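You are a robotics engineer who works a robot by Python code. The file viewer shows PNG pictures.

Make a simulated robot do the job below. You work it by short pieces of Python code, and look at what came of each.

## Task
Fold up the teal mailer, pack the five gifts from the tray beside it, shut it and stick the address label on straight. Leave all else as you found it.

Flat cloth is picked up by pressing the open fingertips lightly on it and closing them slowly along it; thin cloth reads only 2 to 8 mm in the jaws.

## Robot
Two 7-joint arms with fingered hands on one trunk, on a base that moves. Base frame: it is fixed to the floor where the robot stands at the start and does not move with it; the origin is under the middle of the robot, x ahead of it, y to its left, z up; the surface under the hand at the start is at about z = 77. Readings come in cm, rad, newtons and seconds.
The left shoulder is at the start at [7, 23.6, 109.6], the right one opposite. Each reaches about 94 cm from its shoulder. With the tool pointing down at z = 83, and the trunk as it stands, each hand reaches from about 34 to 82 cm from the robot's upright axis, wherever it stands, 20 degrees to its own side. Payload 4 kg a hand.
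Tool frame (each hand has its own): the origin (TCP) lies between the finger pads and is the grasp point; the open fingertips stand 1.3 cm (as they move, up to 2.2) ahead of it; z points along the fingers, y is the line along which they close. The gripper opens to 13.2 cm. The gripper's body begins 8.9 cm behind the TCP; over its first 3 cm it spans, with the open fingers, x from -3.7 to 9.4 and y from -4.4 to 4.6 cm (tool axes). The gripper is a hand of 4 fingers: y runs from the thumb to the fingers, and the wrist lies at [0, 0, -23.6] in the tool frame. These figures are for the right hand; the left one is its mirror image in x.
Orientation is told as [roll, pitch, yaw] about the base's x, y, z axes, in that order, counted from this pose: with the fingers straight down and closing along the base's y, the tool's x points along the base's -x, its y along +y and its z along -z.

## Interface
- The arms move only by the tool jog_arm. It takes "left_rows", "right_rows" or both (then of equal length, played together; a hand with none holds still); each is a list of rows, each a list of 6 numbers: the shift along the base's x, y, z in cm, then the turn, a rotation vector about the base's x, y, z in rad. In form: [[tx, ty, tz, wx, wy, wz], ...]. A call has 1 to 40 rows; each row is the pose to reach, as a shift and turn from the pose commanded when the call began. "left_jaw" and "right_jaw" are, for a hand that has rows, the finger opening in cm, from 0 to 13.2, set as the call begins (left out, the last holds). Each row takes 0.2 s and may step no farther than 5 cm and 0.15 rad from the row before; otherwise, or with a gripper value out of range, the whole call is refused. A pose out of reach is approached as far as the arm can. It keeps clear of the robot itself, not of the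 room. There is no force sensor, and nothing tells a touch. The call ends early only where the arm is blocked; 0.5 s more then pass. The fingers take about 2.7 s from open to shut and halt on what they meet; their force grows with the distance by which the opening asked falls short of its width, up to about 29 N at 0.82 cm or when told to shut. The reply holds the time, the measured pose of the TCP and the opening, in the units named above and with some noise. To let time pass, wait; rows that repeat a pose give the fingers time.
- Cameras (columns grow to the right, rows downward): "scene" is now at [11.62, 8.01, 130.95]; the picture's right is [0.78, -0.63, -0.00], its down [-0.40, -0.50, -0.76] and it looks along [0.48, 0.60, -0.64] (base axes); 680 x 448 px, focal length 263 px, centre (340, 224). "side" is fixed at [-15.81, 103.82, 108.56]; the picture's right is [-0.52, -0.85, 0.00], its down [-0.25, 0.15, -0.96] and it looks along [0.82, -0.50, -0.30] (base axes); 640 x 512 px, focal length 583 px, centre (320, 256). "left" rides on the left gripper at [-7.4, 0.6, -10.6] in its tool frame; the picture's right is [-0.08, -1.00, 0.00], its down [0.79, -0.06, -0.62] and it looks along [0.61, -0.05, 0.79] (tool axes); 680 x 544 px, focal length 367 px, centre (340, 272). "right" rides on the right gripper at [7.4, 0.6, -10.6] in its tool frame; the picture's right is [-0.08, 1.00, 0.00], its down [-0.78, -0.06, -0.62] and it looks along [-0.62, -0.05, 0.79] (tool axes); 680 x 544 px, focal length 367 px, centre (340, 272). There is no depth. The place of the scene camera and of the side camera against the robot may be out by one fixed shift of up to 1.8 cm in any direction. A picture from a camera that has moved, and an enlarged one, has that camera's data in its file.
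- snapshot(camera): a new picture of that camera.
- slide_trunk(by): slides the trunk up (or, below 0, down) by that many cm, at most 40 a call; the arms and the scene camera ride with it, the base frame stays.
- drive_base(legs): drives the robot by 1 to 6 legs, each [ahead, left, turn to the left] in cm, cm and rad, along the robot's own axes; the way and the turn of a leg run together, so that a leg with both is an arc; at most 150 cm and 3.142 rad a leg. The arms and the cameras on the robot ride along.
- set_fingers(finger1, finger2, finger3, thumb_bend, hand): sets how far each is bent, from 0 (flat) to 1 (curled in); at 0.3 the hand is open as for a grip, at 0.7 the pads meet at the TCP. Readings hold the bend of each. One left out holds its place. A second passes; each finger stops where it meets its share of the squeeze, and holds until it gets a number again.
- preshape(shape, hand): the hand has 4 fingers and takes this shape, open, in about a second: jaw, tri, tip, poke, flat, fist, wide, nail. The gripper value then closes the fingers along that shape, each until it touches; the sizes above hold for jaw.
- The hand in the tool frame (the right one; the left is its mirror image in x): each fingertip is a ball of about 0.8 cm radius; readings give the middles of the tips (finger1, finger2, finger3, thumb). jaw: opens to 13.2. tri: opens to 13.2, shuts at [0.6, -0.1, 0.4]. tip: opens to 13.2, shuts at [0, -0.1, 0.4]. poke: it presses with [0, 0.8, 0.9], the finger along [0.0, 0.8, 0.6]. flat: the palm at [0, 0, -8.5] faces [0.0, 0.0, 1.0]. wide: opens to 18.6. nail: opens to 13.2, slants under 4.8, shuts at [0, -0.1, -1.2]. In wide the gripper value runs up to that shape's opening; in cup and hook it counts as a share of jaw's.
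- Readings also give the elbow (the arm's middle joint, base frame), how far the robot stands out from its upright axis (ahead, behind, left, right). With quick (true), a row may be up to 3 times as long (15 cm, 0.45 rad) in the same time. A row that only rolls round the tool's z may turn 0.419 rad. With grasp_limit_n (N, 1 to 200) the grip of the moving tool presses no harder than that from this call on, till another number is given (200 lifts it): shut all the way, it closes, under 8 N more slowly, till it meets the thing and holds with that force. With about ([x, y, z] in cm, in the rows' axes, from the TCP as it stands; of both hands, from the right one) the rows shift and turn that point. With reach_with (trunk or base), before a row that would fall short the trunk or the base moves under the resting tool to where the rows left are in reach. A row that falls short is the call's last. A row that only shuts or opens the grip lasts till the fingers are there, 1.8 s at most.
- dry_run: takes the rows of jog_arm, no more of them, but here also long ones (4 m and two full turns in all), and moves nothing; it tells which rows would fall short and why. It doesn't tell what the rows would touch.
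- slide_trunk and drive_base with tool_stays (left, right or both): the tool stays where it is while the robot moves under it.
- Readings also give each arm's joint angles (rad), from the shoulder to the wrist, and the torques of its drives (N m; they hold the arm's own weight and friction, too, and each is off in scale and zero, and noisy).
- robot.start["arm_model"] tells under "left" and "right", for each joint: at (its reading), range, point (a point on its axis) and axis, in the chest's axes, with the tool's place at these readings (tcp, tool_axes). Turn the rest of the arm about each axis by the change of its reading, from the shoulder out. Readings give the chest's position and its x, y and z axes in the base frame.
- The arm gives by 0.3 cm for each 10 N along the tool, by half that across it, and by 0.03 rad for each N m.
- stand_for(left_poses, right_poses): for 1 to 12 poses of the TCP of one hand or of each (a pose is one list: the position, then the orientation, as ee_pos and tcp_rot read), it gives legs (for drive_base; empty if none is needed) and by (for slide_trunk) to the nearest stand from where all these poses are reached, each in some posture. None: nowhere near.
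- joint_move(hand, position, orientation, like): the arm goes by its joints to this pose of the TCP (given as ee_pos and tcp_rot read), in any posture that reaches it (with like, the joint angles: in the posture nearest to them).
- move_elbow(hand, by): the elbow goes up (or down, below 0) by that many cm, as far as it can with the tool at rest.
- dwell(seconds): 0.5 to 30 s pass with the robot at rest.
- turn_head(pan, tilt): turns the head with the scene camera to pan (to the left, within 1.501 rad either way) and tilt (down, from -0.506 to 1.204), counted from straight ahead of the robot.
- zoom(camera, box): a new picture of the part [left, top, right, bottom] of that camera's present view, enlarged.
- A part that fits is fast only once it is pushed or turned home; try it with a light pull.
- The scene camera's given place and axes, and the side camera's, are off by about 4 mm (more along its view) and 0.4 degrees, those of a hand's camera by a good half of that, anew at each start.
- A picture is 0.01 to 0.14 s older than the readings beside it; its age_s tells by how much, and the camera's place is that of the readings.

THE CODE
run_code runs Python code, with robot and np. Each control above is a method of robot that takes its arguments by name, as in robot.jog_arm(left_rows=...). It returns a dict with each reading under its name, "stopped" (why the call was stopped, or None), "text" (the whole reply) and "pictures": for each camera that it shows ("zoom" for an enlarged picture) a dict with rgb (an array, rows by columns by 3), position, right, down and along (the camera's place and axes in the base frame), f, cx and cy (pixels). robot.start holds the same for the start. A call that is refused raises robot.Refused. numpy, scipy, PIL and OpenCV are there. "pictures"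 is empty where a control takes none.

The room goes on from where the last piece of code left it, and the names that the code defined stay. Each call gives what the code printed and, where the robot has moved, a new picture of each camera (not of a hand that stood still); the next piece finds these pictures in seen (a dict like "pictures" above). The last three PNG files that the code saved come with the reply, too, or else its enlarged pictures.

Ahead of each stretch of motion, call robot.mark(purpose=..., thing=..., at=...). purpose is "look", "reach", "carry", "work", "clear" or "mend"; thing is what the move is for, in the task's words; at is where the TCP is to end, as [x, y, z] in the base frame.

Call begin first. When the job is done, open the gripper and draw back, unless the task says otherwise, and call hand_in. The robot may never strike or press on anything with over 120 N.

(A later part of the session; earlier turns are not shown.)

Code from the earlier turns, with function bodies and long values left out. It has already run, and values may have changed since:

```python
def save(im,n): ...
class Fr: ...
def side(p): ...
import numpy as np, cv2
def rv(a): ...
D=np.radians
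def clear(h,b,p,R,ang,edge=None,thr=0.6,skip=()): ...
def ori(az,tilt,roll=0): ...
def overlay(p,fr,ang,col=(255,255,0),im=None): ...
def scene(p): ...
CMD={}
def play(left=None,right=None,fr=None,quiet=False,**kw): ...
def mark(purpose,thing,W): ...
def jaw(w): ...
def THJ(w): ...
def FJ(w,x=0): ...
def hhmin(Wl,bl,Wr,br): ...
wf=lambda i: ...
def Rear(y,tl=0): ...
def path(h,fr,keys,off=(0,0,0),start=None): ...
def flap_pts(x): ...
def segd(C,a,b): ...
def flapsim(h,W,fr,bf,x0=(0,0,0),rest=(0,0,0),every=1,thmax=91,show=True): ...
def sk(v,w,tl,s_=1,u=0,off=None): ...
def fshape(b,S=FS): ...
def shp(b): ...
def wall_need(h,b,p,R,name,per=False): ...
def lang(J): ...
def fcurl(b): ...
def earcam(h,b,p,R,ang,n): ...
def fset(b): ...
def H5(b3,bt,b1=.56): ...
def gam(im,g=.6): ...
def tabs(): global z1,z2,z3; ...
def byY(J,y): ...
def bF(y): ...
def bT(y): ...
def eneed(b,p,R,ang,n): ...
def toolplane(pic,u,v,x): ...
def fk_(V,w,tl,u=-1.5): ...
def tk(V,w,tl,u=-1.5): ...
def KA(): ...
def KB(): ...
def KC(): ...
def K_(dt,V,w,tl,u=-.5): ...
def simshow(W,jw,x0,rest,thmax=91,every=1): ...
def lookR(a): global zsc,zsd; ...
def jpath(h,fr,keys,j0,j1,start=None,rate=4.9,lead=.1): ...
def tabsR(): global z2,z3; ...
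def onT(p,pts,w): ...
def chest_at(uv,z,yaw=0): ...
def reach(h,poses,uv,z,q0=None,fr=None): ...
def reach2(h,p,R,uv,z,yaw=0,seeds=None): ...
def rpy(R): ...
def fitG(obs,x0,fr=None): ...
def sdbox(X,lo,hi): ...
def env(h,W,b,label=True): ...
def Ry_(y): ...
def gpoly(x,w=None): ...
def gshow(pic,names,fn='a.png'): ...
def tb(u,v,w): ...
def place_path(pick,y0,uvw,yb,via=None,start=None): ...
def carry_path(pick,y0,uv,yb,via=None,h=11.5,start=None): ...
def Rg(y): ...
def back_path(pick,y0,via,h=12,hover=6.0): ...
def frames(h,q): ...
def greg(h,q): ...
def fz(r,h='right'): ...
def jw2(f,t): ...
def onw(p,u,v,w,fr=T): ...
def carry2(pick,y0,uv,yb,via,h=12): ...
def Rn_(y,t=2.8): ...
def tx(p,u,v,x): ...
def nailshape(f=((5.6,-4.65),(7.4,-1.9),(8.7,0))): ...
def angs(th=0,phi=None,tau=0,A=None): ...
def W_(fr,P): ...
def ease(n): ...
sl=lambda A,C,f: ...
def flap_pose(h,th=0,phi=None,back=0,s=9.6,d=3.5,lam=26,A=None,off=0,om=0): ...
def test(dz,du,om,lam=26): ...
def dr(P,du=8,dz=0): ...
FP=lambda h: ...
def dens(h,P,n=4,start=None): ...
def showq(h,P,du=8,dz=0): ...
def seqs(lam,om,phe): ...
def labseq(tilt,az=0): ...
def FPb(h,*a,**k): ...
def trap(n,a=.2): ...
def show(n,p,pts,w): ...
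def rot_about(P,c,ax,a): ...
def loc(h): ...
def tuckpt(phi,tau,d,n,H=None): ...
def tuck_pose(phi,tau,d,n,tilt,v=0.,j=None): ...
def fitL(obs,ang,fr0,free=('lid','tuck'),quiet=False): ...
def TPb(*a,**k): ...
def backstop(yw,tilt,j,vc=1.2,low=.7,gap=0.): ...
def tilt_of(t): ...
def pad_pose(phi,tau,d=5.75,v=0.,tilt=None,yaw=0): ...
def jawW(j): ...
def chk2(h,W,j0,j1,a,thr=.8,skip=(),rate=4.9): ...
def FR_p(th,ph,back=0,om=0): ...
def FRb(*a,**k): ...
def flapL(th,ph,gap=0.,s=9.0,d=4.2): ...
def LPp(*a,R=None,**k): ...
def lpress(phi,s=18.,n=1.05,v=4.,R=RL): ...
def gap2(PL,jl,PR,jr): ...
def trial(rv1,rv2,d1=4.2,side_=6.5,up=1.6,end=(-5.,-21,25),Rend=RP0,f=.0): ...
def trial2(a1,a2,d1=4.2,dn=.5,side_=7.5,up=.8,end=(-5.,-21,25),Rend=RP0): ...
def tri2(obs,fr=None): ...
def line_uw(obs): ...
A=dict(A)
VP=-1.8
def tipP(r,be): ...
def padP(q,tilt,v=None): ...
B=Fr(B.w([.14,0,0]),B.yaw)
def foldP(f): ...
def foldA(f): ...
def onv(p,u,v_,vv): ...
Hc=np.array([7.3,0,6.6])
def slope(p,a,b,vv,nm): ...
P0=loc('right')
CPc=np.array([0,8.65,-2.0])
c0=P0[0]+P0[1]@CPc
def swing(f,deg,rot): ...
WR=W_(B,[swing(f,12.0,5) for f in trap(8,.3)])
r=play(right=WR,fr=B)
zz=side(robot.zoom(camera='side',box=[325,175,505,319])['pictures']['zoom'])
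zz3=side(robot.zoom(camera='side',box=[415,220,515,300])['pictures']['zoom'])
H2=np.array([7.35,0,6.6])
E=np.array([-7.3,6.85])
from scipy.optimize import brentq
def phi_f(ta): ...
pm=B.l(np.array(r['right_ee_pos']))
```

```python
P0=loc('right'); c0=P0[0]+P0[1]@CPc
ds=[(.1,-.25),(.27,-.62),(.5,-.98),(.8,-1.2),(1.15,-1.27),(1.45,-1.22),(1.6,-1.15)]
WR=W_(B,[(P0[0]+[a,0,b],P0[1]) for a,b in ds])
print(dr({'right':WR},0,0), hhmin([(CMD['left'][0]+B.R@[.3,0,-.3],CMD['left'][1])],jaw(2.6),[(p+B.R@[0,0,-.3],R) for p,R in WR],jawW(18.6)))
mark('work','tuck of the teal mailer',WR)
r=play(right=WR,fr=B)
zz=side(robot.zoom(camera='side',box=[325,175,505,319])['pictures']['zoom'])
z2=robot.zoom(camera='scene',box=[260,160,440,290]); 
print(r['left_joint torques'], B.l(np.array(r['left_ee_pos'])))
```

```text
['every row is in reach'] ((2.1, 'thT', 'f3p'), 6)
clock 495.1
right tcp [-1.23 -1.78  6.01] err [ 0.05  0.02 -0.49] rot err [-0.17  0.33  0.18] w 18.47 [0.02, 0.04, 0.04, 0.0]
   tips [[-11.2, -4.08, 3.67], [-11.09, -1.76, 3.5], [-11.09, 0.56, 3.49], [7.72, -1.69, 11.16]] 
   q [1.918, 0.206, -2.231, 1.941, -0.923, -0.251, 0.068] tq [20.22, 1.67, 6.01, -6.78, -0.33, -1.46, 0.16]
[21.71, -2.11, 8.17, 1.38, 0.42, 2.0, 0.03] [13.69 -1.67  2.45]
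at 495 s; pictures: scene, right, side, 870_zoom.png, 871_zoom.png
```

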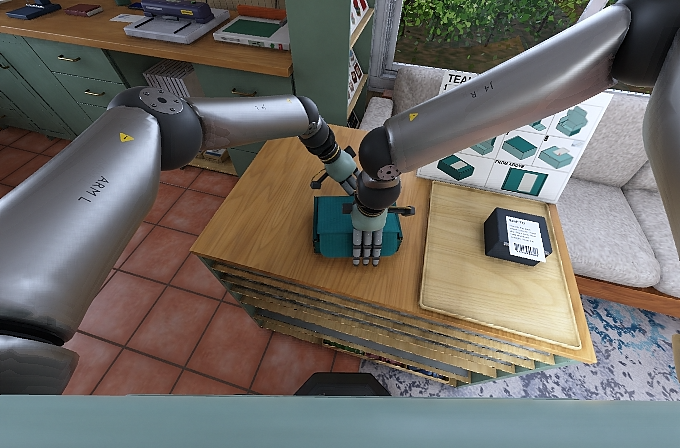

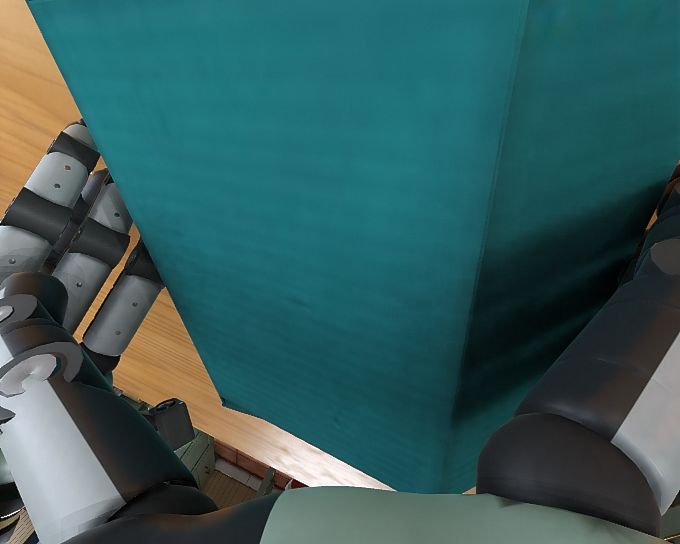

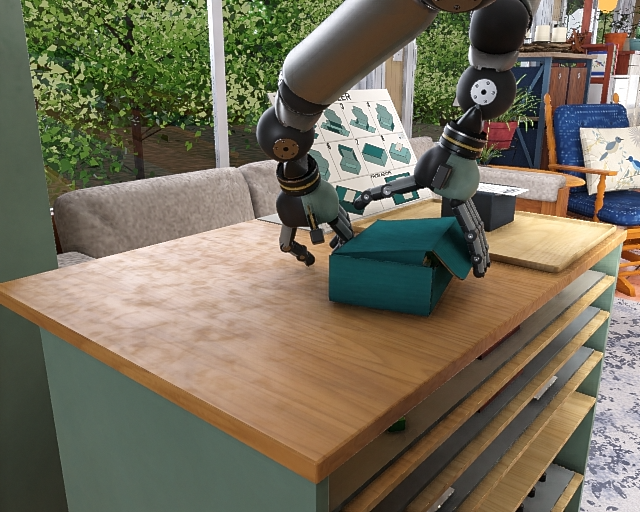

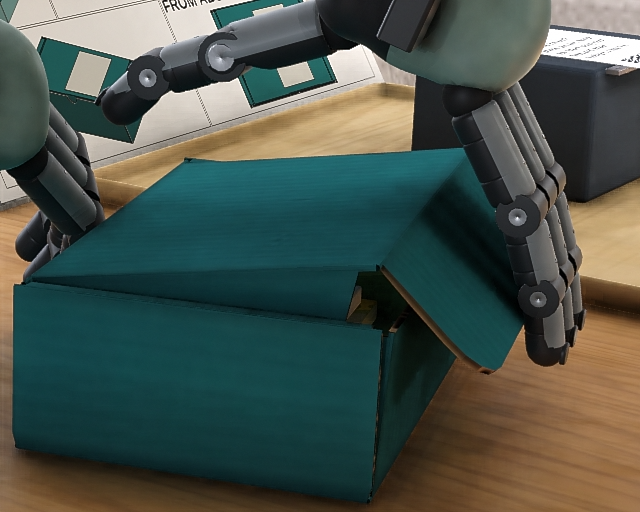

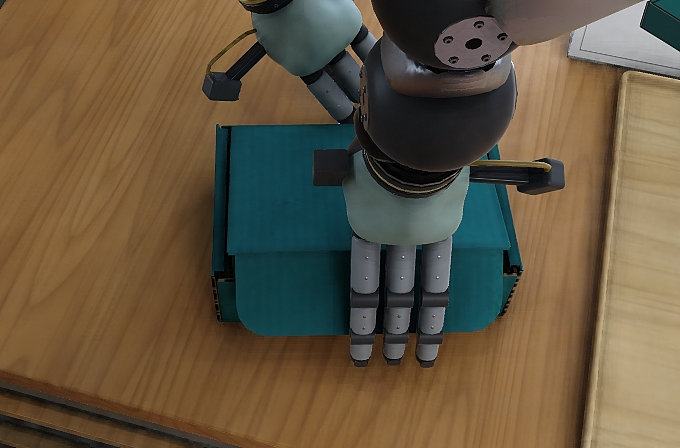

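```python
from scipy.interpolate import CubicSpline
P0=loc('right'); pm=B.l(np.array(r['right_ee_pos'])); cm=pm+P0[1]@CPc; print('contact now',cm.round(2))
slope(zz,(385,264),(465,352),9.3,'near tuck'); slope(zz,(40,278),(376,266),9.8,'near lid')
K=np.array([[cm[0],cm[2]],[-9.7,5.9],[-8.95,7.6],[-7.75,9.1],[-6.4,9.9]]); s=np.r_[0,np.cumsum(np.linalg.norm(np.diff(K,axis=0),axis=1))]; cs=CubicSpline(s/s[-1],K,bc_type='natural')
def pt(q):
    d=q-H2[[0,2]]; r_=np.hypot(*d); be=np.degrees(np.arctan2(d[1],-d[0])); ta=np.degrees(np.arccos(np.clip((r_**2-13.4**2-5.75**2)/(2*13.4*5.75),-1,1)))
    return be+np.degrees(np.arctan2(5.75*np.sin(D(ta)),13.4+5.75*np.cos(D(ta)))),ta
Pl=[]
for f in trap(12,.25):
    q=cs(f); R=rv(np.array([0,-1.,0])*D(2*f))@P0[1]; c=np.array([q[0],cm[1],q[1]]); pd=c-R@CPc
    Pl.append((pd+(P0[0]-pm)*(1-.4*f),R)); ph,ta=pt(q)
    print(q.round(2),round(ph,1),round(ta,1),clear('right',jawW(18.6),pd,R,angs(92,ph,ta,A),None,1.0,skip=('tuck',)))
WR=W_(B,Pl); print(dr({'right':WR},0,0), hhmin([(CMD['left'][0]+B.R@[.3,0,-.3],CMD['left'][1])],jaw(2.6),[(p+B.R@[0,0,-.3],R) for p,R in WR],jawW(18.6)))
```

```text
contact now [-10.02  -1.78   4.72]
near tuck [-6.4  8.8] [-9.44  5.89] -43.7
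near lid [6.66 6.83] [-6.19  8.84] 8.9
[-9.99  4.84] 9.6 53.8 {}
[-9.9  5.2] 11.3 55.7 {}
[-9.74  5.78] 14.0 58.7 {}
[-9.5   6.47] 17.2 62.5 {}
[-9.2   7.14] 20.4 66.5 {}
[-8.84  7.78] 23.7 70.7 {}
[-8.43  8.39] 27.0 75.1 {}
[-7.94  8.93] 30.2 80.1 {}
[-7.37  9.37] 33.2 85.7 {'front': ('f1T', 0.94)}
[-6.84  9.68] 35.6 90.7 {'front': ('f1T', 0.89)}
[-6.51  9.85] 36.9 93.7 {'front': ('f1T', 0.94)}
[-6.4  9.9] 37.4 94.7 {'front': ('f3T', 0.97)}
['every row is in reach'] ((2.1, 'thT', 'f3p'), 0)
at 495 s; pictures: scene, side
```

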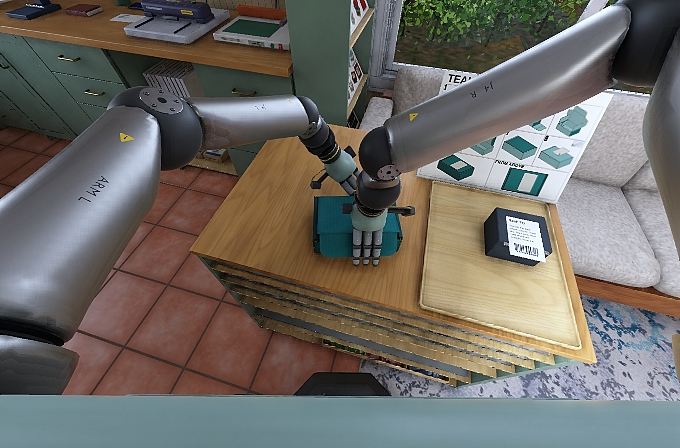

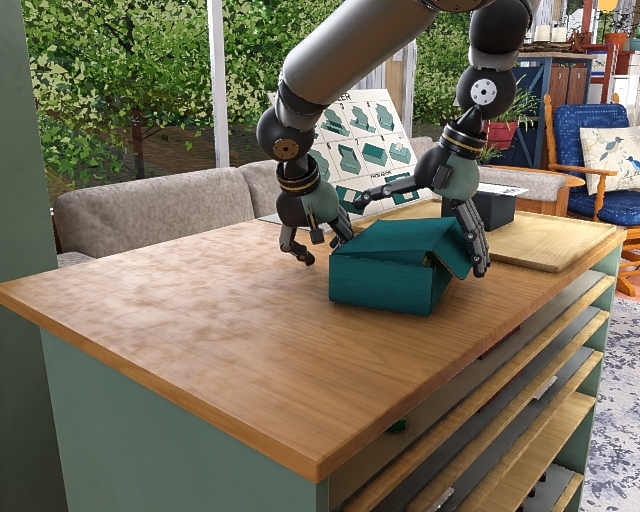

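```python
mark('work','tuck of the teal mailer',WR)
r=play(right=WR,fr=B)
zz=side(robot.zoom(camera='side',box=[320,160,500,304])['pictures']['zoom'])
z2=robot.zoom(camera='scene',box=[260,150,440,280]); 
print(r['left_joint torques'], B.l(np.array(r['left_ee_pos'])))
```

```text
clock 498.0
right tcp [ 2.65 -1.73 11.4 ] err [ 0.35  0.06 -0.39] rot err [-0.06  0.32  0.06] w 18.49 [0.0, 0.03, 0.04, 0.0]
   tips [[-7.28, -3.99, 8.4], [-7.11, -1.69, 8.54], [-7.07, 0.59, 8.52], [11.41, -1.68, 16.86]] 
   q [1.998, 0.237, -2.176, 1.888, -0.96, -0.159, 0.007] tq [18.11, 2.04, 5.57, -6.18, -0.1, -0.89, -0.01]
[22.29, -1.55, 8.12, 0.39, 0.75, 1.3, 0.0] [13.63 -1.52  2.42]
at 498 s; pictures: scene, right, side, 876_zoom.png, 877_zoom.png
```

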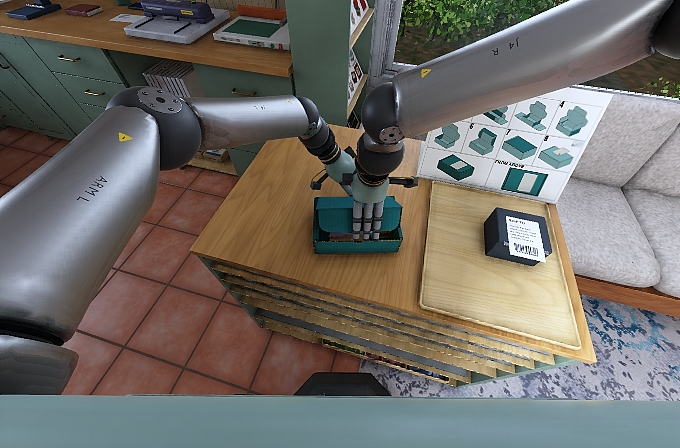

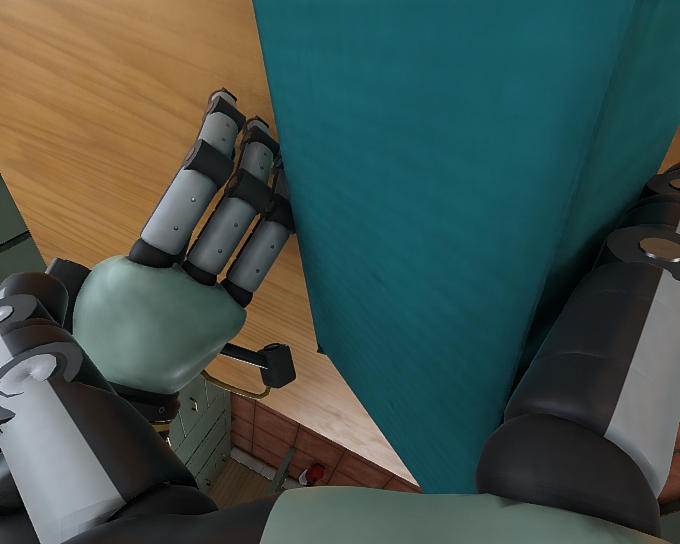

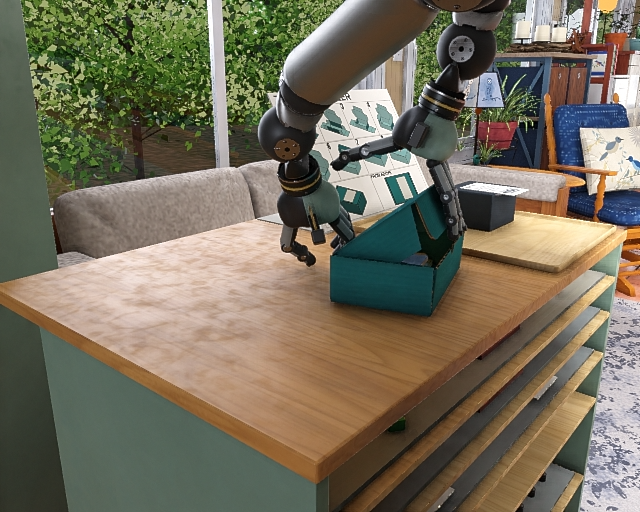

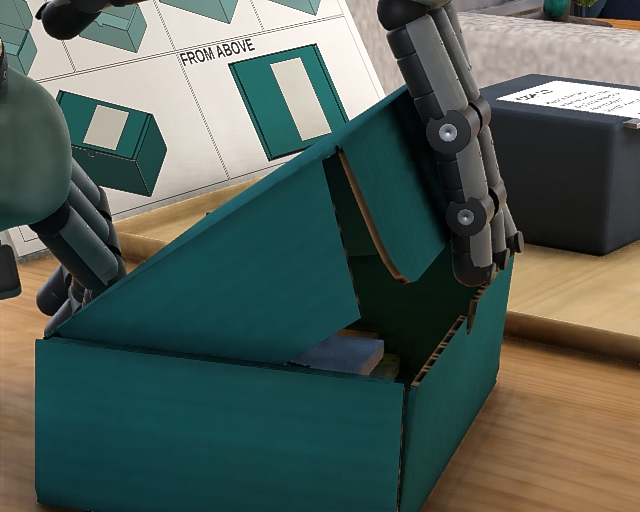

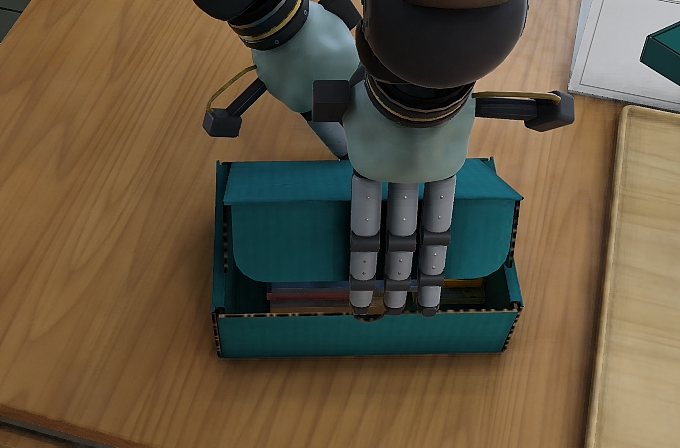

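```python
zc=scene(z2['pictures']['zoom']); rc=seen['right']
slope(zz,(343,149),(388,247),9.3,'near tuck'); slope(zz,(58,330),(334,152),9.8,'near lid')
print('hinge',line_uw([(rc,275,120),(rc,313,320),(zc,300,161)]))
print('crease',line_uw([(rc,575,175),(zc,300,202)]))
print('front wall top L',tri2([(zz,413,386),(zc,219,316)]))
print('front wall top @6.8',[onw(zc,u,v,6.8,B).round(2) for u,v in ((230,316),(300,315),(500,312))])
print('hinge @6.7',[onw(zc,u,v,6.7,B).round(2) for u,v in ((233,161),(300,161),(488,158))])
print('base front @0',[onw(zc,u,v,0.1,B).round(2) for u,v in ((222,357),(498,352))])
save(overlay(zz,B,angs(92,38,97,A),im=gam(zz['rgb'])),'o1.png'); save(overlay(zc,B,angs(92,38,97,A),im=gam(zc['rgb'])),'o2.png')
```

```text
near tuck [-3.93 14.72] [-5.73 11.33] -62.1
near lid [6.66 6.88] [-3.74 14.69] 36.9
hinge (array([8.11, 5.57]), array([ 0.08, -0.07, -0.  ]))
crease (array([-3.22, 14.34]), array([0., 0.]))
front wall top L (array([-7.12, 10.21,  6.58]), [0.02, 0.02])
front wall top @6.8 [array([-7.29,  9.42,  6.8 ]), array([-7.27,  4.54,  6.8 ]), array([-7.19, -9.54,  6.8 ])]
hinge @6.7 [array([7.15, 9.55, 6.7 ]), array([7.11, 4.25, 6.7 ]), array([  7.31, -10.76,   6.7 ])]
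base front @0 [array([-6.79, 10.37,  0.1 ]), array([ -6.64, -10.77,   0.1 ])]
at 498 s; pictures: o1.png, o2.png
```

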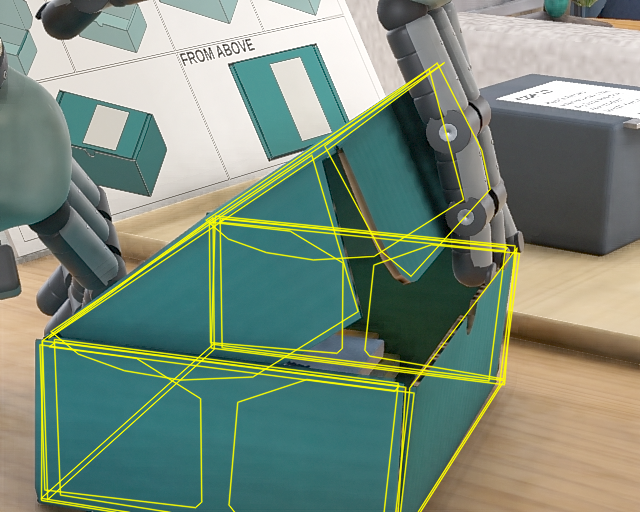

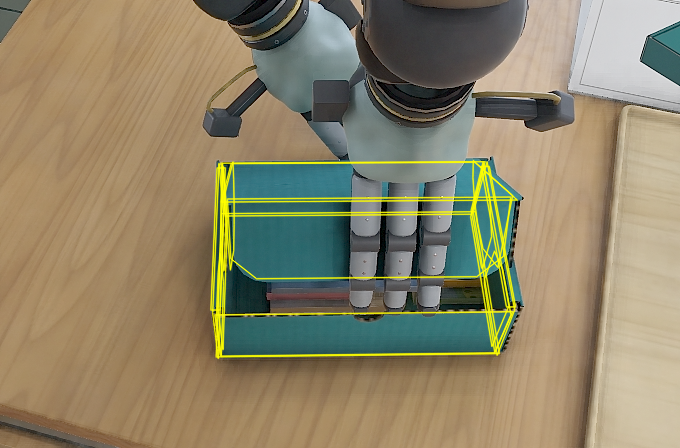

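```python
H2=np.array([7.2,0,6.6]); HNG=H2.copy()
P0=loc('right'); pm=B.l(np.array(r['right_ee_pos'])); cm=pm+P0[1]@CPc; off=P0[0]-pm
q99=tuckpt(37,99,5.75,.1); dq=cm[[0,2]]-q99
K=np.array([tuckpt(37,t,5.75,.1)+dq for t in (99,85,70,57)]+[tuckpt(37,57,5.75,.1)+dq+d for d in ([-.75,1.3],[-.9,3.0],[-.4,5.2])])
s=np.r_[0,np.cumsum(np.linalg.norm(np.diff(K,axis=0),axis=1))]; cs=CubicSpline(s/s[-1],K,bc_type='natural')
Pl=[]
for f in trap(12,.2):
    q=cs(f); R=ori(0,23.4-17*f,180); pd=np.array([q[0],cm[1],q[1]])-R@CPc; Pl.append((pd+off,R))
    print(q.round(2),pd.round(1),[clear('right',jawW(18.6),pd,R,angs(92,37,t,A),None,.8).get('tuck') for t in (50,57,64)],clear('right',jawW(18.6),pd,R,angs(92,37,90,A),None,.8,skip=('tuck',)))
WR=W_(B,Pl); print(dr({'right':WR},0,0), hhmin([(CMD['left'][0]+B.R@[.1,0,-.3],CMD['left'][1])],jaw(2.6),[(p+B.R@[.3,0,-.3],R) for p,R in WR],jawW(18.6)))
```

```text
[-6.26  9.92] [ 2.5 -1.7 11.5] [('f1m', -1.27), ('f1m', -1.01), ('f1m', -0.9)] {}
[-6.78 10.28] [ 2.  -1.7 11.7] [('f1m', -0.88), ('f1m', -1.0), ('f2m', -0.77)] {}
[-7.52 10.92] [ 1.3 -1.7 12. ] [('f1m', -0.87), ('f1m', -0.96), ('f1d', -0.97)] {}
[-8.13 11.72] [ 0.7 -1.7 12.6] [('f1m', -0.89), ('f1d', -1.28), ('f1d', -0.64)] {}
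[-8.57 12.62] [ 0.3 -1.7 13.2] [('f1d', -1.01), ('f1d', -0.47), ('f1d', -0.0)] {}
[-9.07 13.5 ] [-0.2 -1.7 13.8] [('f1d', -0.1), ('f1d', 0.28), ('f1T', 0.79)] {}
[-9.53 14.39] [-0.7 -1.7 14.4] [('f1d', 0.62), None, None] {}
[-9.67 15.39] [-0.8 -1.7 15.1] [None, None, None] {}
[-9.57 16.41] [-0.7 -1.7 15.9] [None, None, None] {}
[-9.36 17.36] [-0.5 -1.7 16.6] [None, None, None] {}
[-9.19 17.96] [-0.4 -1.7 17. ] [None, None, None] {}
[-9.13 18.16] [-0.3 -1.7 17.1] [None, None, None] {}
['every row is in reach'] ((2.1, 'thT', 'palm'), 0)
at 498 s; pictures: scene, side
```

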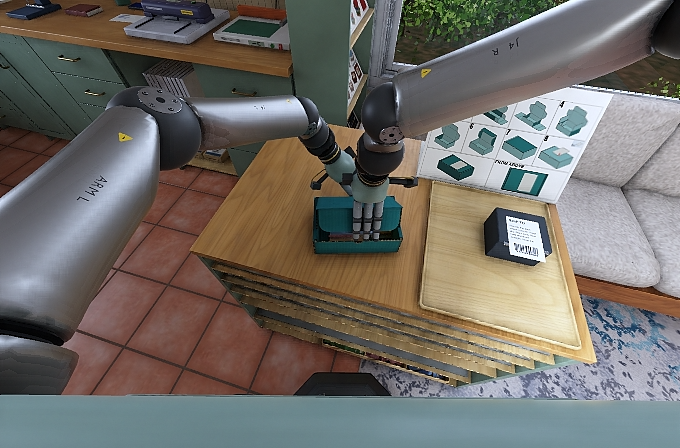

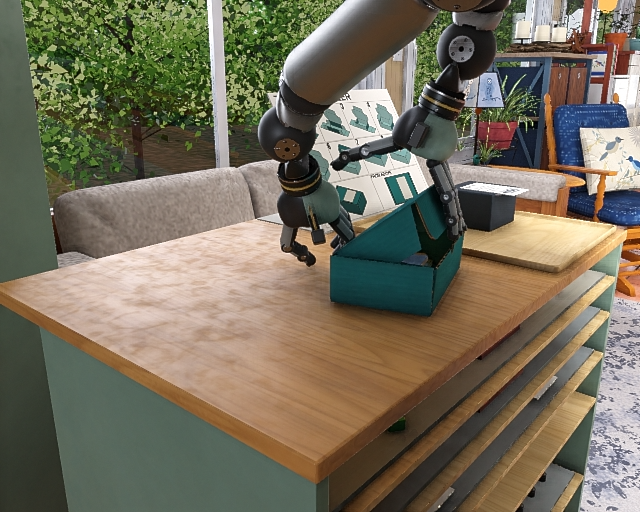

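```python
mark('work','tuck of the teal mailer',WR)
r=play(right=WR,fr=B)
zz=side(robot.zoom(camera='side',box=[320,150,510,302])['pictures']['zoom'])
z2=robot.zoom(camera='scene',box=[260,150,440,280]); 
print(r['left_joint torques'], B.l(np.array(r['left_ee_pos'])))
```

```text
clock 500.9
right tcp [-0.25 -1.83 17.23] err [ 0.41 -0.03 -0.3 ] rot err [ 0.    0.15 -0.05] w 18.55 [0.04, 0.03, 0.01, 0.0]
   tips [[-10.18, -4.06, 17.05], [-10.42, -1.76, 17.31], [-10.61, 0.46, 17.37], [9.72, -1.79, 19.93]] 
   q [2.086, 0.258, -2.091, 1.765, -1.075, 0.307, -0.108] tq [17.47, 2.0, 5.4, -5.26, -0.27, 0.15, 0.04]
[23.23, -0.77, 7.9, -1.13, 0.94, 0.41, -0.07] [13.5  -1.77  2.4 ]
at 501 s; pictures: scene, right, side, 882_zoom.png, 883_zoom.png
```

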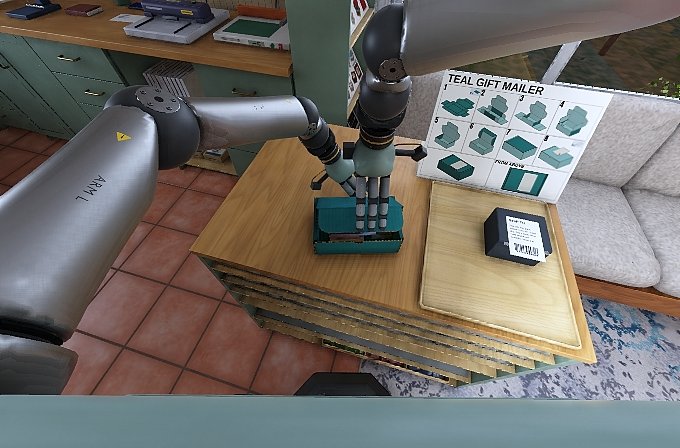

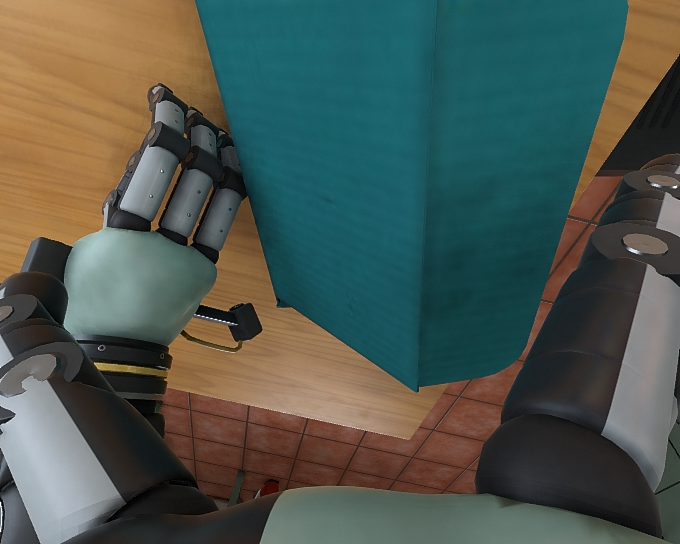

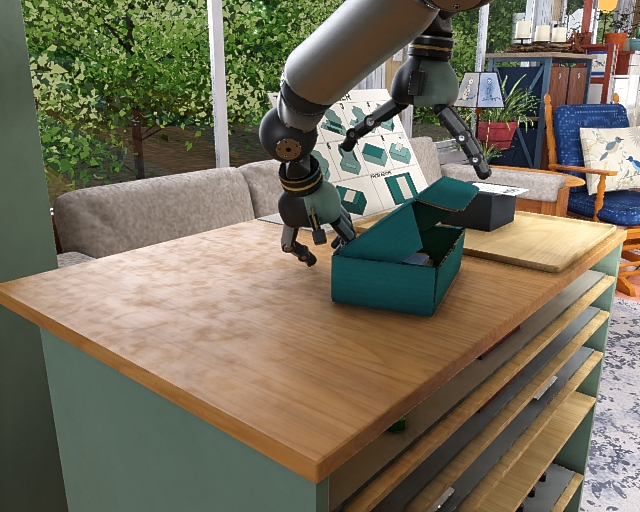

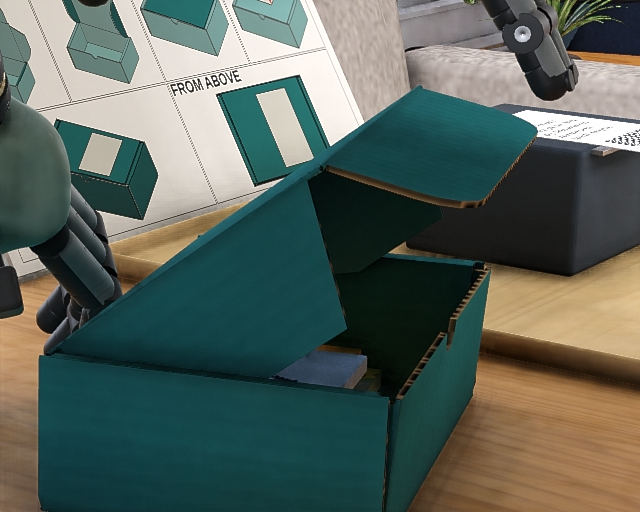

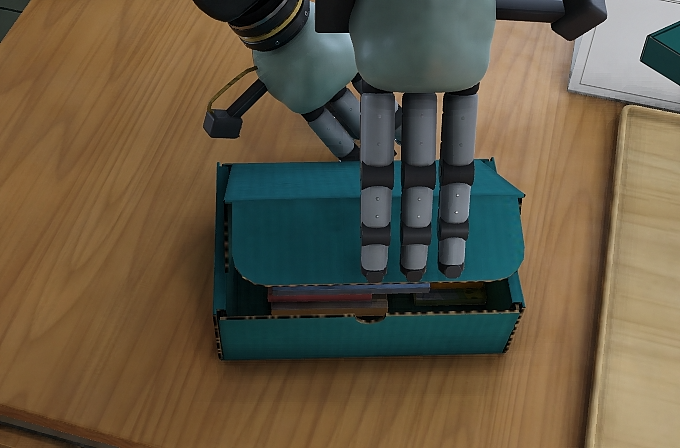

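```python
zc=scene(z2['pictures']['zoom']); rc=seen['right']
slope(zz,(328,166),(440,199),9.3,'near tuck'); slope(zz,(58,347),(318,168),9.8,'near lid'); slope(zz,(424,88),(515,116),-9.3,'far tuck')
print('crease',line_uw([(rc,430,160),(zc,300,199),(zz,370,127)]))
print('tip',line_uw([(rc,585,165),(zc,300,284),(zz,510,168)]))
print('R corner',tri2([(zz,420,88),(zc,524,194)]),'L corner',tri2([(zz,322,168),(zc,225,201),(rc,417,391)]))
print('front wall top @6.75',[onw(zc,u,v,6.75,B).round(2) for u,v in ((230,319),(300,317),(500,313))])
print('hinge @6.7',[onw(zc,u,v,6.7,B).round(2) for u,v in ((233,163),(300,162),(488,159))])
print('model',tuckpt(38,52,0,.15).round(2),tuckpt(38,52,5.75,.15).round(2))
save(overlay(rc,B,angs(92,38,52,A),im=gam(rc['rgb'])),'o1.png')
```

```text
near tuck [-4.03 15.06] [-8.25 14.19] -11.8
near lid [6.52 6.87] [-3.78 15.06] 38.5
far tuck [-3.7  15.06] [-7.85 14.07] -13.4
crease (array([-3.33, 14.77]), array([ 0.  , -0.01,  0.01]))
tip (array([-9.15, 13.51]), array([-0.,  0., -0.]))
R corner (array([ -3.29, -10.12,  14.95]), [0.08, 0.08]) L corner (array([-3.67,  9.4 , 14.99]), [0.15, 0.04, 0.13])
front wall top @6.75 [array([-7.52,  9.43,  6.75]), array([-7.42,  4.55,  6.75]), array([-7.26, -9.53,  6.75])]
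hinge @6.7 [array([6.91, 9.55, 6.7 ]), array([6.98, 4.26, 6.7 ]), array([  7.18, -10.73,   6.7 ])]
model [-3.4 15. ] [-8.97 13.6 ]
at 501 s; pictures: o1.png
```

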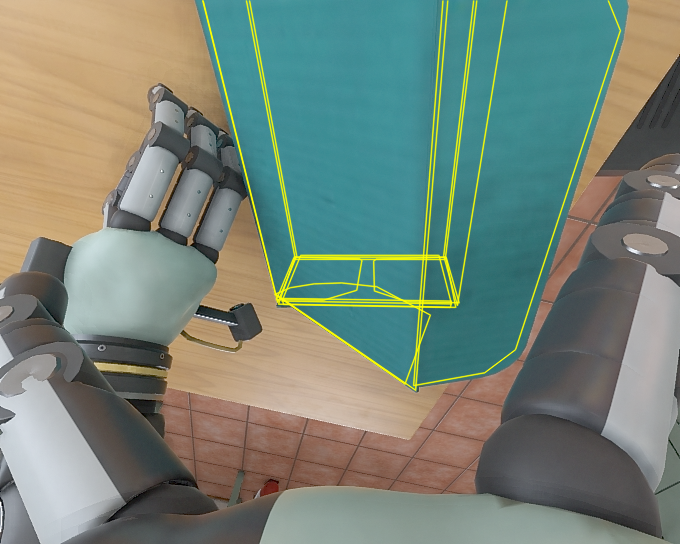

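```python
B=Fr(B.o,B.yaw+D(.6)); H2=np.array([7.1,0,6.6]); HNG=H2.copy()
JC=5.0; print(FJ(JC),THJ(JC))
def cradle(ph,ta,d,g=.6,n=.95,j=JC,v=VP,H=None):
    q=tuckpt(ph,ta,d,n,H); Hh=H2 if H is None else H
    def pose(t):
        R=ori(0,t,180); return np.array([q[0],v,q[1]])-R@FJ(j),R
    def gap(t):
        p,R=pose(t); x=p+R@THJ(j); return (x[[0,2]]-Hh[[0,2]])@np.array([np.sin(D(ph)),np.cos(D(ph))])-.95-g
    t=brentq(gap,-40,70); p,R=pose(t); x=p+R@THJ(j); s=(x[[0,2]]-Hh[[0,2]])@np.array([-np.cos(D(ph)),np.sin(D(ph))])
    return p,R,t,s
for ph,ta,d in ((38.3,51,3.9),(36,65,3.8),(33,85,3.6),(30,100,3.45),(26,102,3.4),(21.5,99,3.4)):
    p,R,t,s=cradle(ph,ta,d); ps=D(ph-ta); nin=-np.array([np.sin(ps),0,np.cos(ps)]); nt=R.T@nin
    print(ph,ta,p.round(2),'tilt',round(t,1),'s',round(s,1),'contact ang',round(np.degrees(np.arctan2(-nt[1],nt[2]))),clear('right',jaw(JC),p,R,angs(92,ph,ta,A),None,1.0),tuckpt(ph,ta,5.9,.15).round(2))
```

```text
[0.   3.23 0.5 ] [ 0.   -3.44  0.35]
38.3 51 [-4.18 -1.8  15.31] tilt -2.9 s 11.2 contact ang 16 {'lid': ('thT', 0.57), 'tuck': ('f1T', 0.02)} [-9.2  13.75]
36 65 [-4.37 -1.8  14.31] tilt 6.3 s 11.0 contact ang 23 {'lid': ('thT', 0.57), 'tuck': ('f1T', 0.03)} [-8.97 11.75]
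33 85 [-4.11 -1.8  12.97] tilt 15.0 s 10.3 contact ang 37 {'lid': ('thT', 0.57), 'tuck': ('f1T', 0.05)} [-7.89  9.34]
30 100 [-3.68 -1.8  11.9 ] tilt 18.8 s 9.5 contact ang 51 {'lid': ('thT', 0.58), 'tuck': ('f3T', 0.06)} [-6.66  7.81]
26 102 [-3.89 -1.8  11.09] tilt 22.3 s 9.3 contact ang 54 {'lid': ('thT', 0.58), 'tuck': ('f1T', 0.06)} [-6.52  6.79]
21.5 99 [-4.36 -1.8  10.29] tilt 26.5 s 9.5 contact ang 51 {'front': ('f3T', 0.86), 'lid': ('thT', 0.58), 'tuck': ('f1T', 0.06)} [-6.79  5.78]
at 501 s; pictures: none, as the robot has not moved
```

```python
ERr=np.array([.38,0,-.33])
p0,R0c,_,_=cradle(38.3,51,3.9)
WR=path('right',B,[(1.2,np.array([-2.6,VP,17.8])-ERr,ori(0,2,180)),(1.2,p0+[-.3,0,1.9]-ERr,R0c),(.8,p0+[-.15,0,.7]-ERr,R0c)])
a38=angs(92,38.3,51,A)
chk2('right',[(p+B.R@ERr,R) for p,R in WR],18.6,JC,a38,.6); chk2('right',[(p+B.R@ERr,R) for p,R in WR],18.6,JC,a38,.6,rate=3.6); chk2('right',[(p+B.R@ERr,R) for p,R in WR],18.6,JC,a38,.6,rate=7)
KK=np.array([(38.3,51,3.9),(36.3,65,3.8),(33.5,85,3.6),(30.3,100,3.45)]); ck=CubicSpline([0,.3,.7,1],KK,bc_type='natural')
def cr_cmd(ph,ta,d,**k):
    p,R,t,s=cradle(ph,ta,d,**k); ld=np.clip((ta-51)/49,0,1); ps=D(ph-ta); nin=-np.array([np.sin(ps),0,np.cos(ps)])
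    return p-ERr+ld*(.5*nin+[.2,0,0]),R
WF=W_(B,[(p0+[-.08,0,.35]-ERr,R0c),(p0-ERr,R0c)]+[cr_cmd(*ck(f)) for f in trap(11,.2)])
LP=[(CMD['left'][0]+B.R@[.1,0,-.3],CMD['left'][1])]
print(dr({'right':WR+WF},0,0),hhmin(LP,jaw(2.6),WR[:6],jawW(18.6)),hhmin(LP,jaw(2.6),WF,jaw(JC)))
mark('reach','tuck of the teal mailer',WR)
r=play(right=WR,fr=B,right_jaw=JC)
assert abs(r['right_width']-JC)<.35, r['right_width']
mark('work','tuck of the teal mailer',WF)
r=play(right=WF,fr=B)
zz=side(robot.zoom(camera='side',box=[370,175,500,279])['pictures']['zoom'])
z2=robot.zoom(camera='scene',box=[290,170,430,270]); 
print(r['left_joint torques'], B.l(np.array(r['left_ee_pos'])))
```

```text
['every row is in reach'] ((4.5, 'thT', 'palm'), 0) ((9.3, 'thT', 'f1m'), 12)
clock 504.4
right tcp [-4.37 -1.93 16.1 ] err [ 0.33 -0.13 -0.24] rot err [ 0.06 -0.2  -0.14] w 5.0 [0.55, 0.55, 0.55, 0.55]
   tips [[-7.67, -4.2, 15.75], [-7.72, -1.89, 15.78], [-7.58, 0.37, 15.69], [-0.85, -1.89, 15.56]] 
   q [2.066, 0.26, -2.091, 1.777, -1.089, 0.438, -0.115] tq [17.72, 1.21, 5.82, -5.09, -0.31, 0.28, 0.07]
clock 507.5
right tcp [-3.2  -1.87 11.8 ] err [ 0.16 -0.07 -0.31] rot err [-0.17  0.89  0.26] w 5.07 [0.55, 0.54, 0.55, 0.55]
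   tips [[-6.16, -4.17, 10.34], [-6.29, -1.86, 10.3], [-6.27, 0.42, 10.31], [0.28, -1.8, 12.52]] 
   q [2.039, 0.26, -2.145, 2.023, -0.997, -0.091, 0.093] tq [17.56, 2.24, 5.31, -6.38, -0.31, -1.29, 0.12]
[22.09, -2.1, 7.51, 0.06, 0.47, 1.4, -0.1] [13.64 -1.68  2.5 ]
at 507 s; pictures: scene, right, side, 888_zoom.png, 889_zoom.png
```

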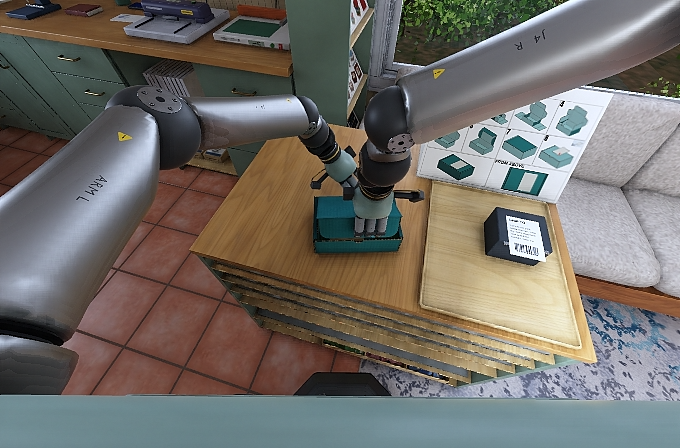

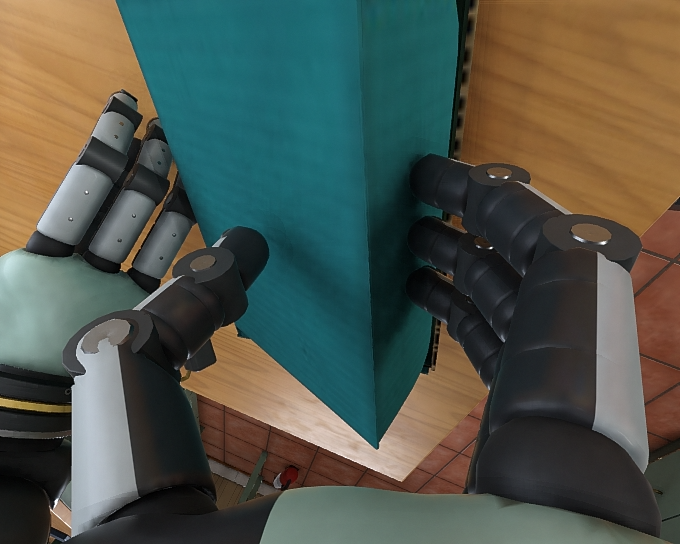

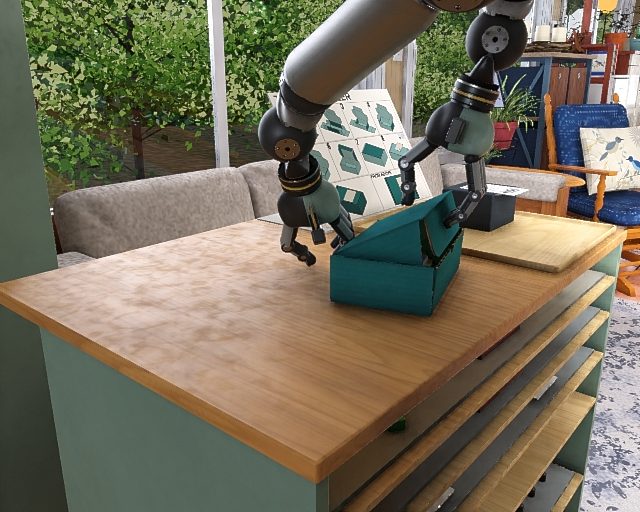

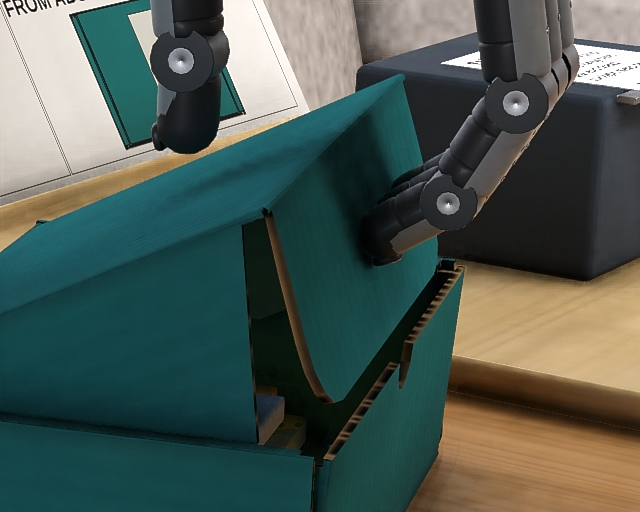

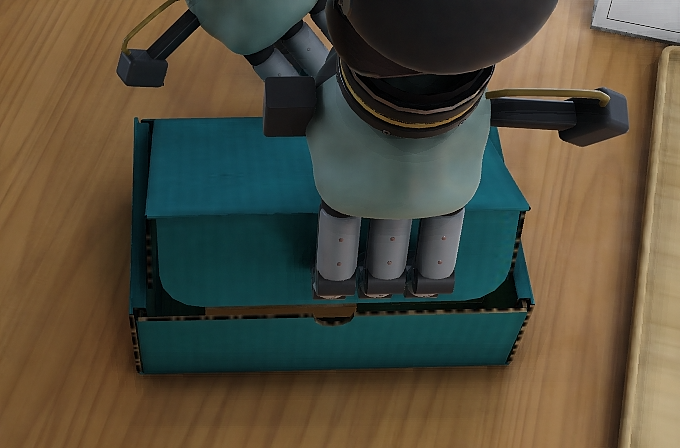

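```python
zr=robot.zoom(camera='right',box=[400,0,550,150])['pictures']['zoom']
save(gam(zr['rgb'],.5),'o1.png')
zr2=robot.zoom(camera='right',box=[360,300,500,450])['pictures']['zoom']
save(gam(zr2['rgb'],.5),'o2.png')
slope(zz,(272,214),(306,358),9.3,'near tuck'); slope(zz,(0,311),(262,211),9.8,'near lid')
print('tip L',onv(zz,334,402,7.5), 'wall top L inner',onv(zz,326,456,10.4))
print('cam',B.l(zr['position']))
```

```text
near tuck [-5.05 12.69] [-6.14  8.97] -73.7
near lid [2.   9.48] [-4.9  12.86] 26.1
tip L [-6.58  7.31] wall top L inner [-7.02  6.76]
cam [-7.06 -9.02 21.79]
at 507 s; pictures: o1.png, o2.png
```

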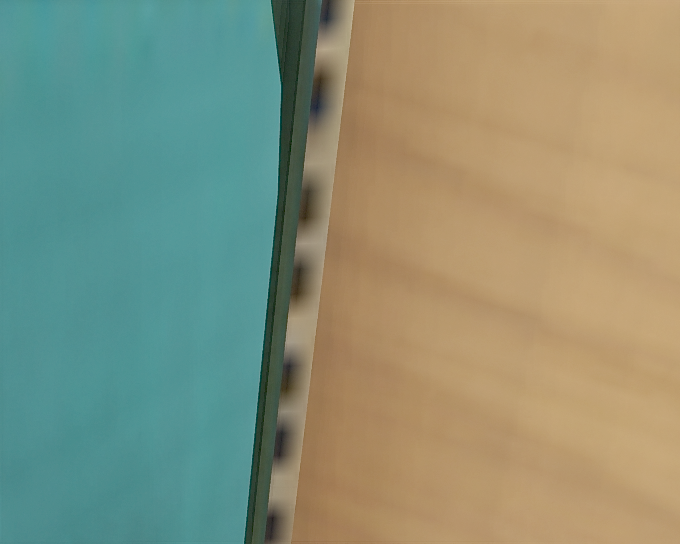

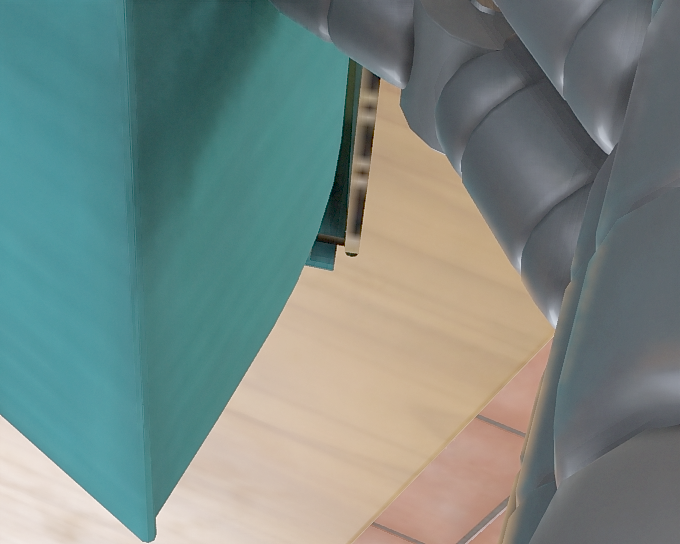

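```python
P0=loc('right'); Hc=np.array([7.2,0,6.6])
Pl=[]
for f in trap(7,.3):
    p,R=rot_about(P0,Hc,(0,-1,0),9*f); Pl.append((p+[.1*np.sin(np.pi*min(1,f*1.15))**.6,0,0],R))
WR=W_(B,Pl); print(dr({'right':WR},0,0)); 
print(clear('right',jaw(JC),Pl[-1][0]+[.16,0,-.31],Pl[-1][1],angs(92,18.5,101,A),None,1.5))
mark('work','teal mailer lid',WR)
r=play(right=WR,fr=B)
zz=side(robot.zoom(camera='side',box=[370,185,500,289])['pictures']['zoom'])
z2=robot.zoom(camera='scene',box=[290,175,430,275]); 
```

```text
['every row is in reach']
{'front': ('f3T', 0.73), 'lid': ('thT', 1.06), 'tuck': ('f1T', -0.29)}
clock 509.4
right tcp [-3.86 -1.82 10.09] err [ 0.23 -0.02 -0.3 ] rot err [0.11 0.49 0.04] w 5.02 [0.55, 0.55, 0.55, 0.55]
   tips [[-6.55, -4.1, 8.16], [-6.46, -1.76, 8.16], [-6.51, 0.48, 8.17], [-0.54, -1.77, 11.37]] 
   q [2.007, 0.215, -2.189, 2.133, -1.004, -0.363, 0.227] tq [16.39, 2.04, 4.61, -5.36, -0.75, -1.01, 0.04]
at 509 s; pictures: scene, right, side, 895_zoom.png, 896_zoom.png
```

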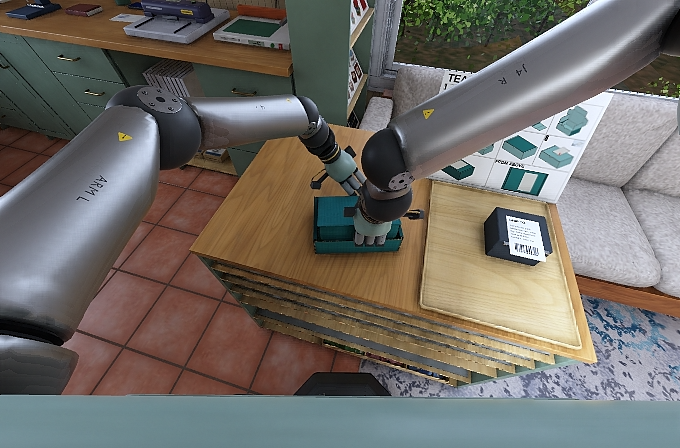

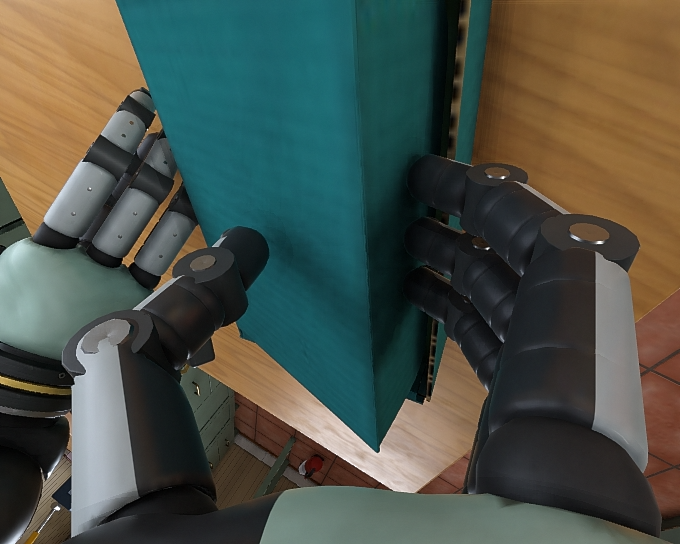

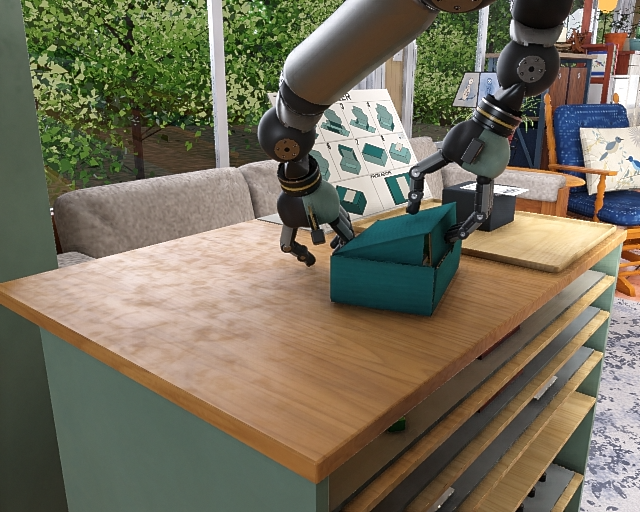

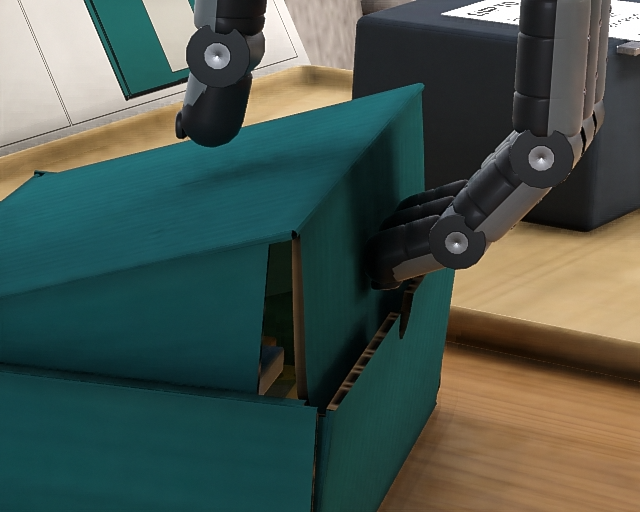

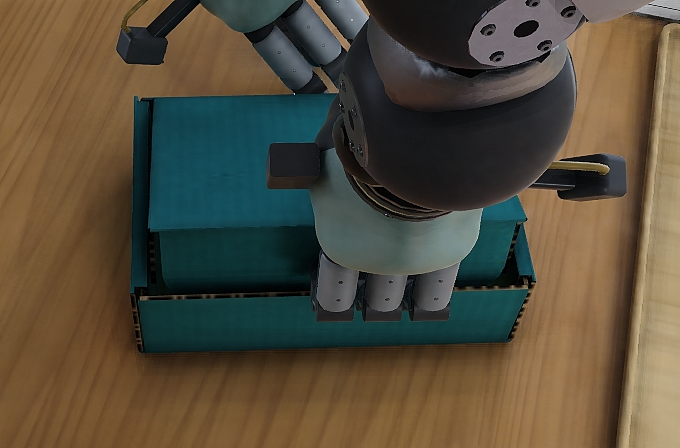

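```python
P0=loc('right'); th0=np.array([-.54,11.37])
K=np.array([th0,[-2.0,11.5],[-3.2,11.0],[-3.9,9.8],[-4.25,8.4],[-4.33,7.4]])
s=np.r_[0,np.cumsum(np.linalg.norm(np.diff(K,axis=0),axis=1))]; cs=CubicSpline(s/s[-1],K,bc_type='natural')
Pl=[]
for f in trap(12,.25):
    d=cs(f)-th0; Pl.append((P0[0]+[d[0]-.15*min(1,3*f),0,d[1]],P0[1]))
    c=clear('right',jaw(JC),Pl[-1][0]+[.38,0,-.3],P0[1],angs(92,0,90,A),None,.8,skip=('lid','tuck','dL','dR'))
    if c: print(round(f,2),c)
WR=W_(B,Pl); print(dr({'right':WR},0,0))
mark('work','teal mailer lid',WR)
r=play(right=WR,fr=B)
zz=side(robot.zoom(camera='side',box=[320,190,490,326])['pictures']['zoom'])
z2=robot.zoom(camera='scene',box=[290,175,430,275]); 
```

```text
0.02 {'front': ('f2T', 0.8)}
0.07 {'front': ('f2T', 0.74)}
0.17 {'front': ('f2T', 0.78)}
['every row is in reach']
clock 512.1
right tcp [-7.72 -1.81  6.42] err [ 0.31 -0.01  0.  ] rot err [ 0.17 -0.31 -0.14] w 5.07 [0.55, 0.55, 0.55, 0.55]
   tips [[-10.39, -4.08, 4.45], [-10.42, -1.77, 4.46], [-10.38, 0.53, 4.4], [-4.42, -1.78, 7.74]] 
   q [1.93, 0.141, -2.234, 2.197, -1.025, -0.503, 0.363] tq [11.83, 0.28, 2.74, -1.37, -0.07, 0.74, 0.04]
at 512 s; pictures: scene, right, side, 900_zoom.png, 901_zoom.png
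```

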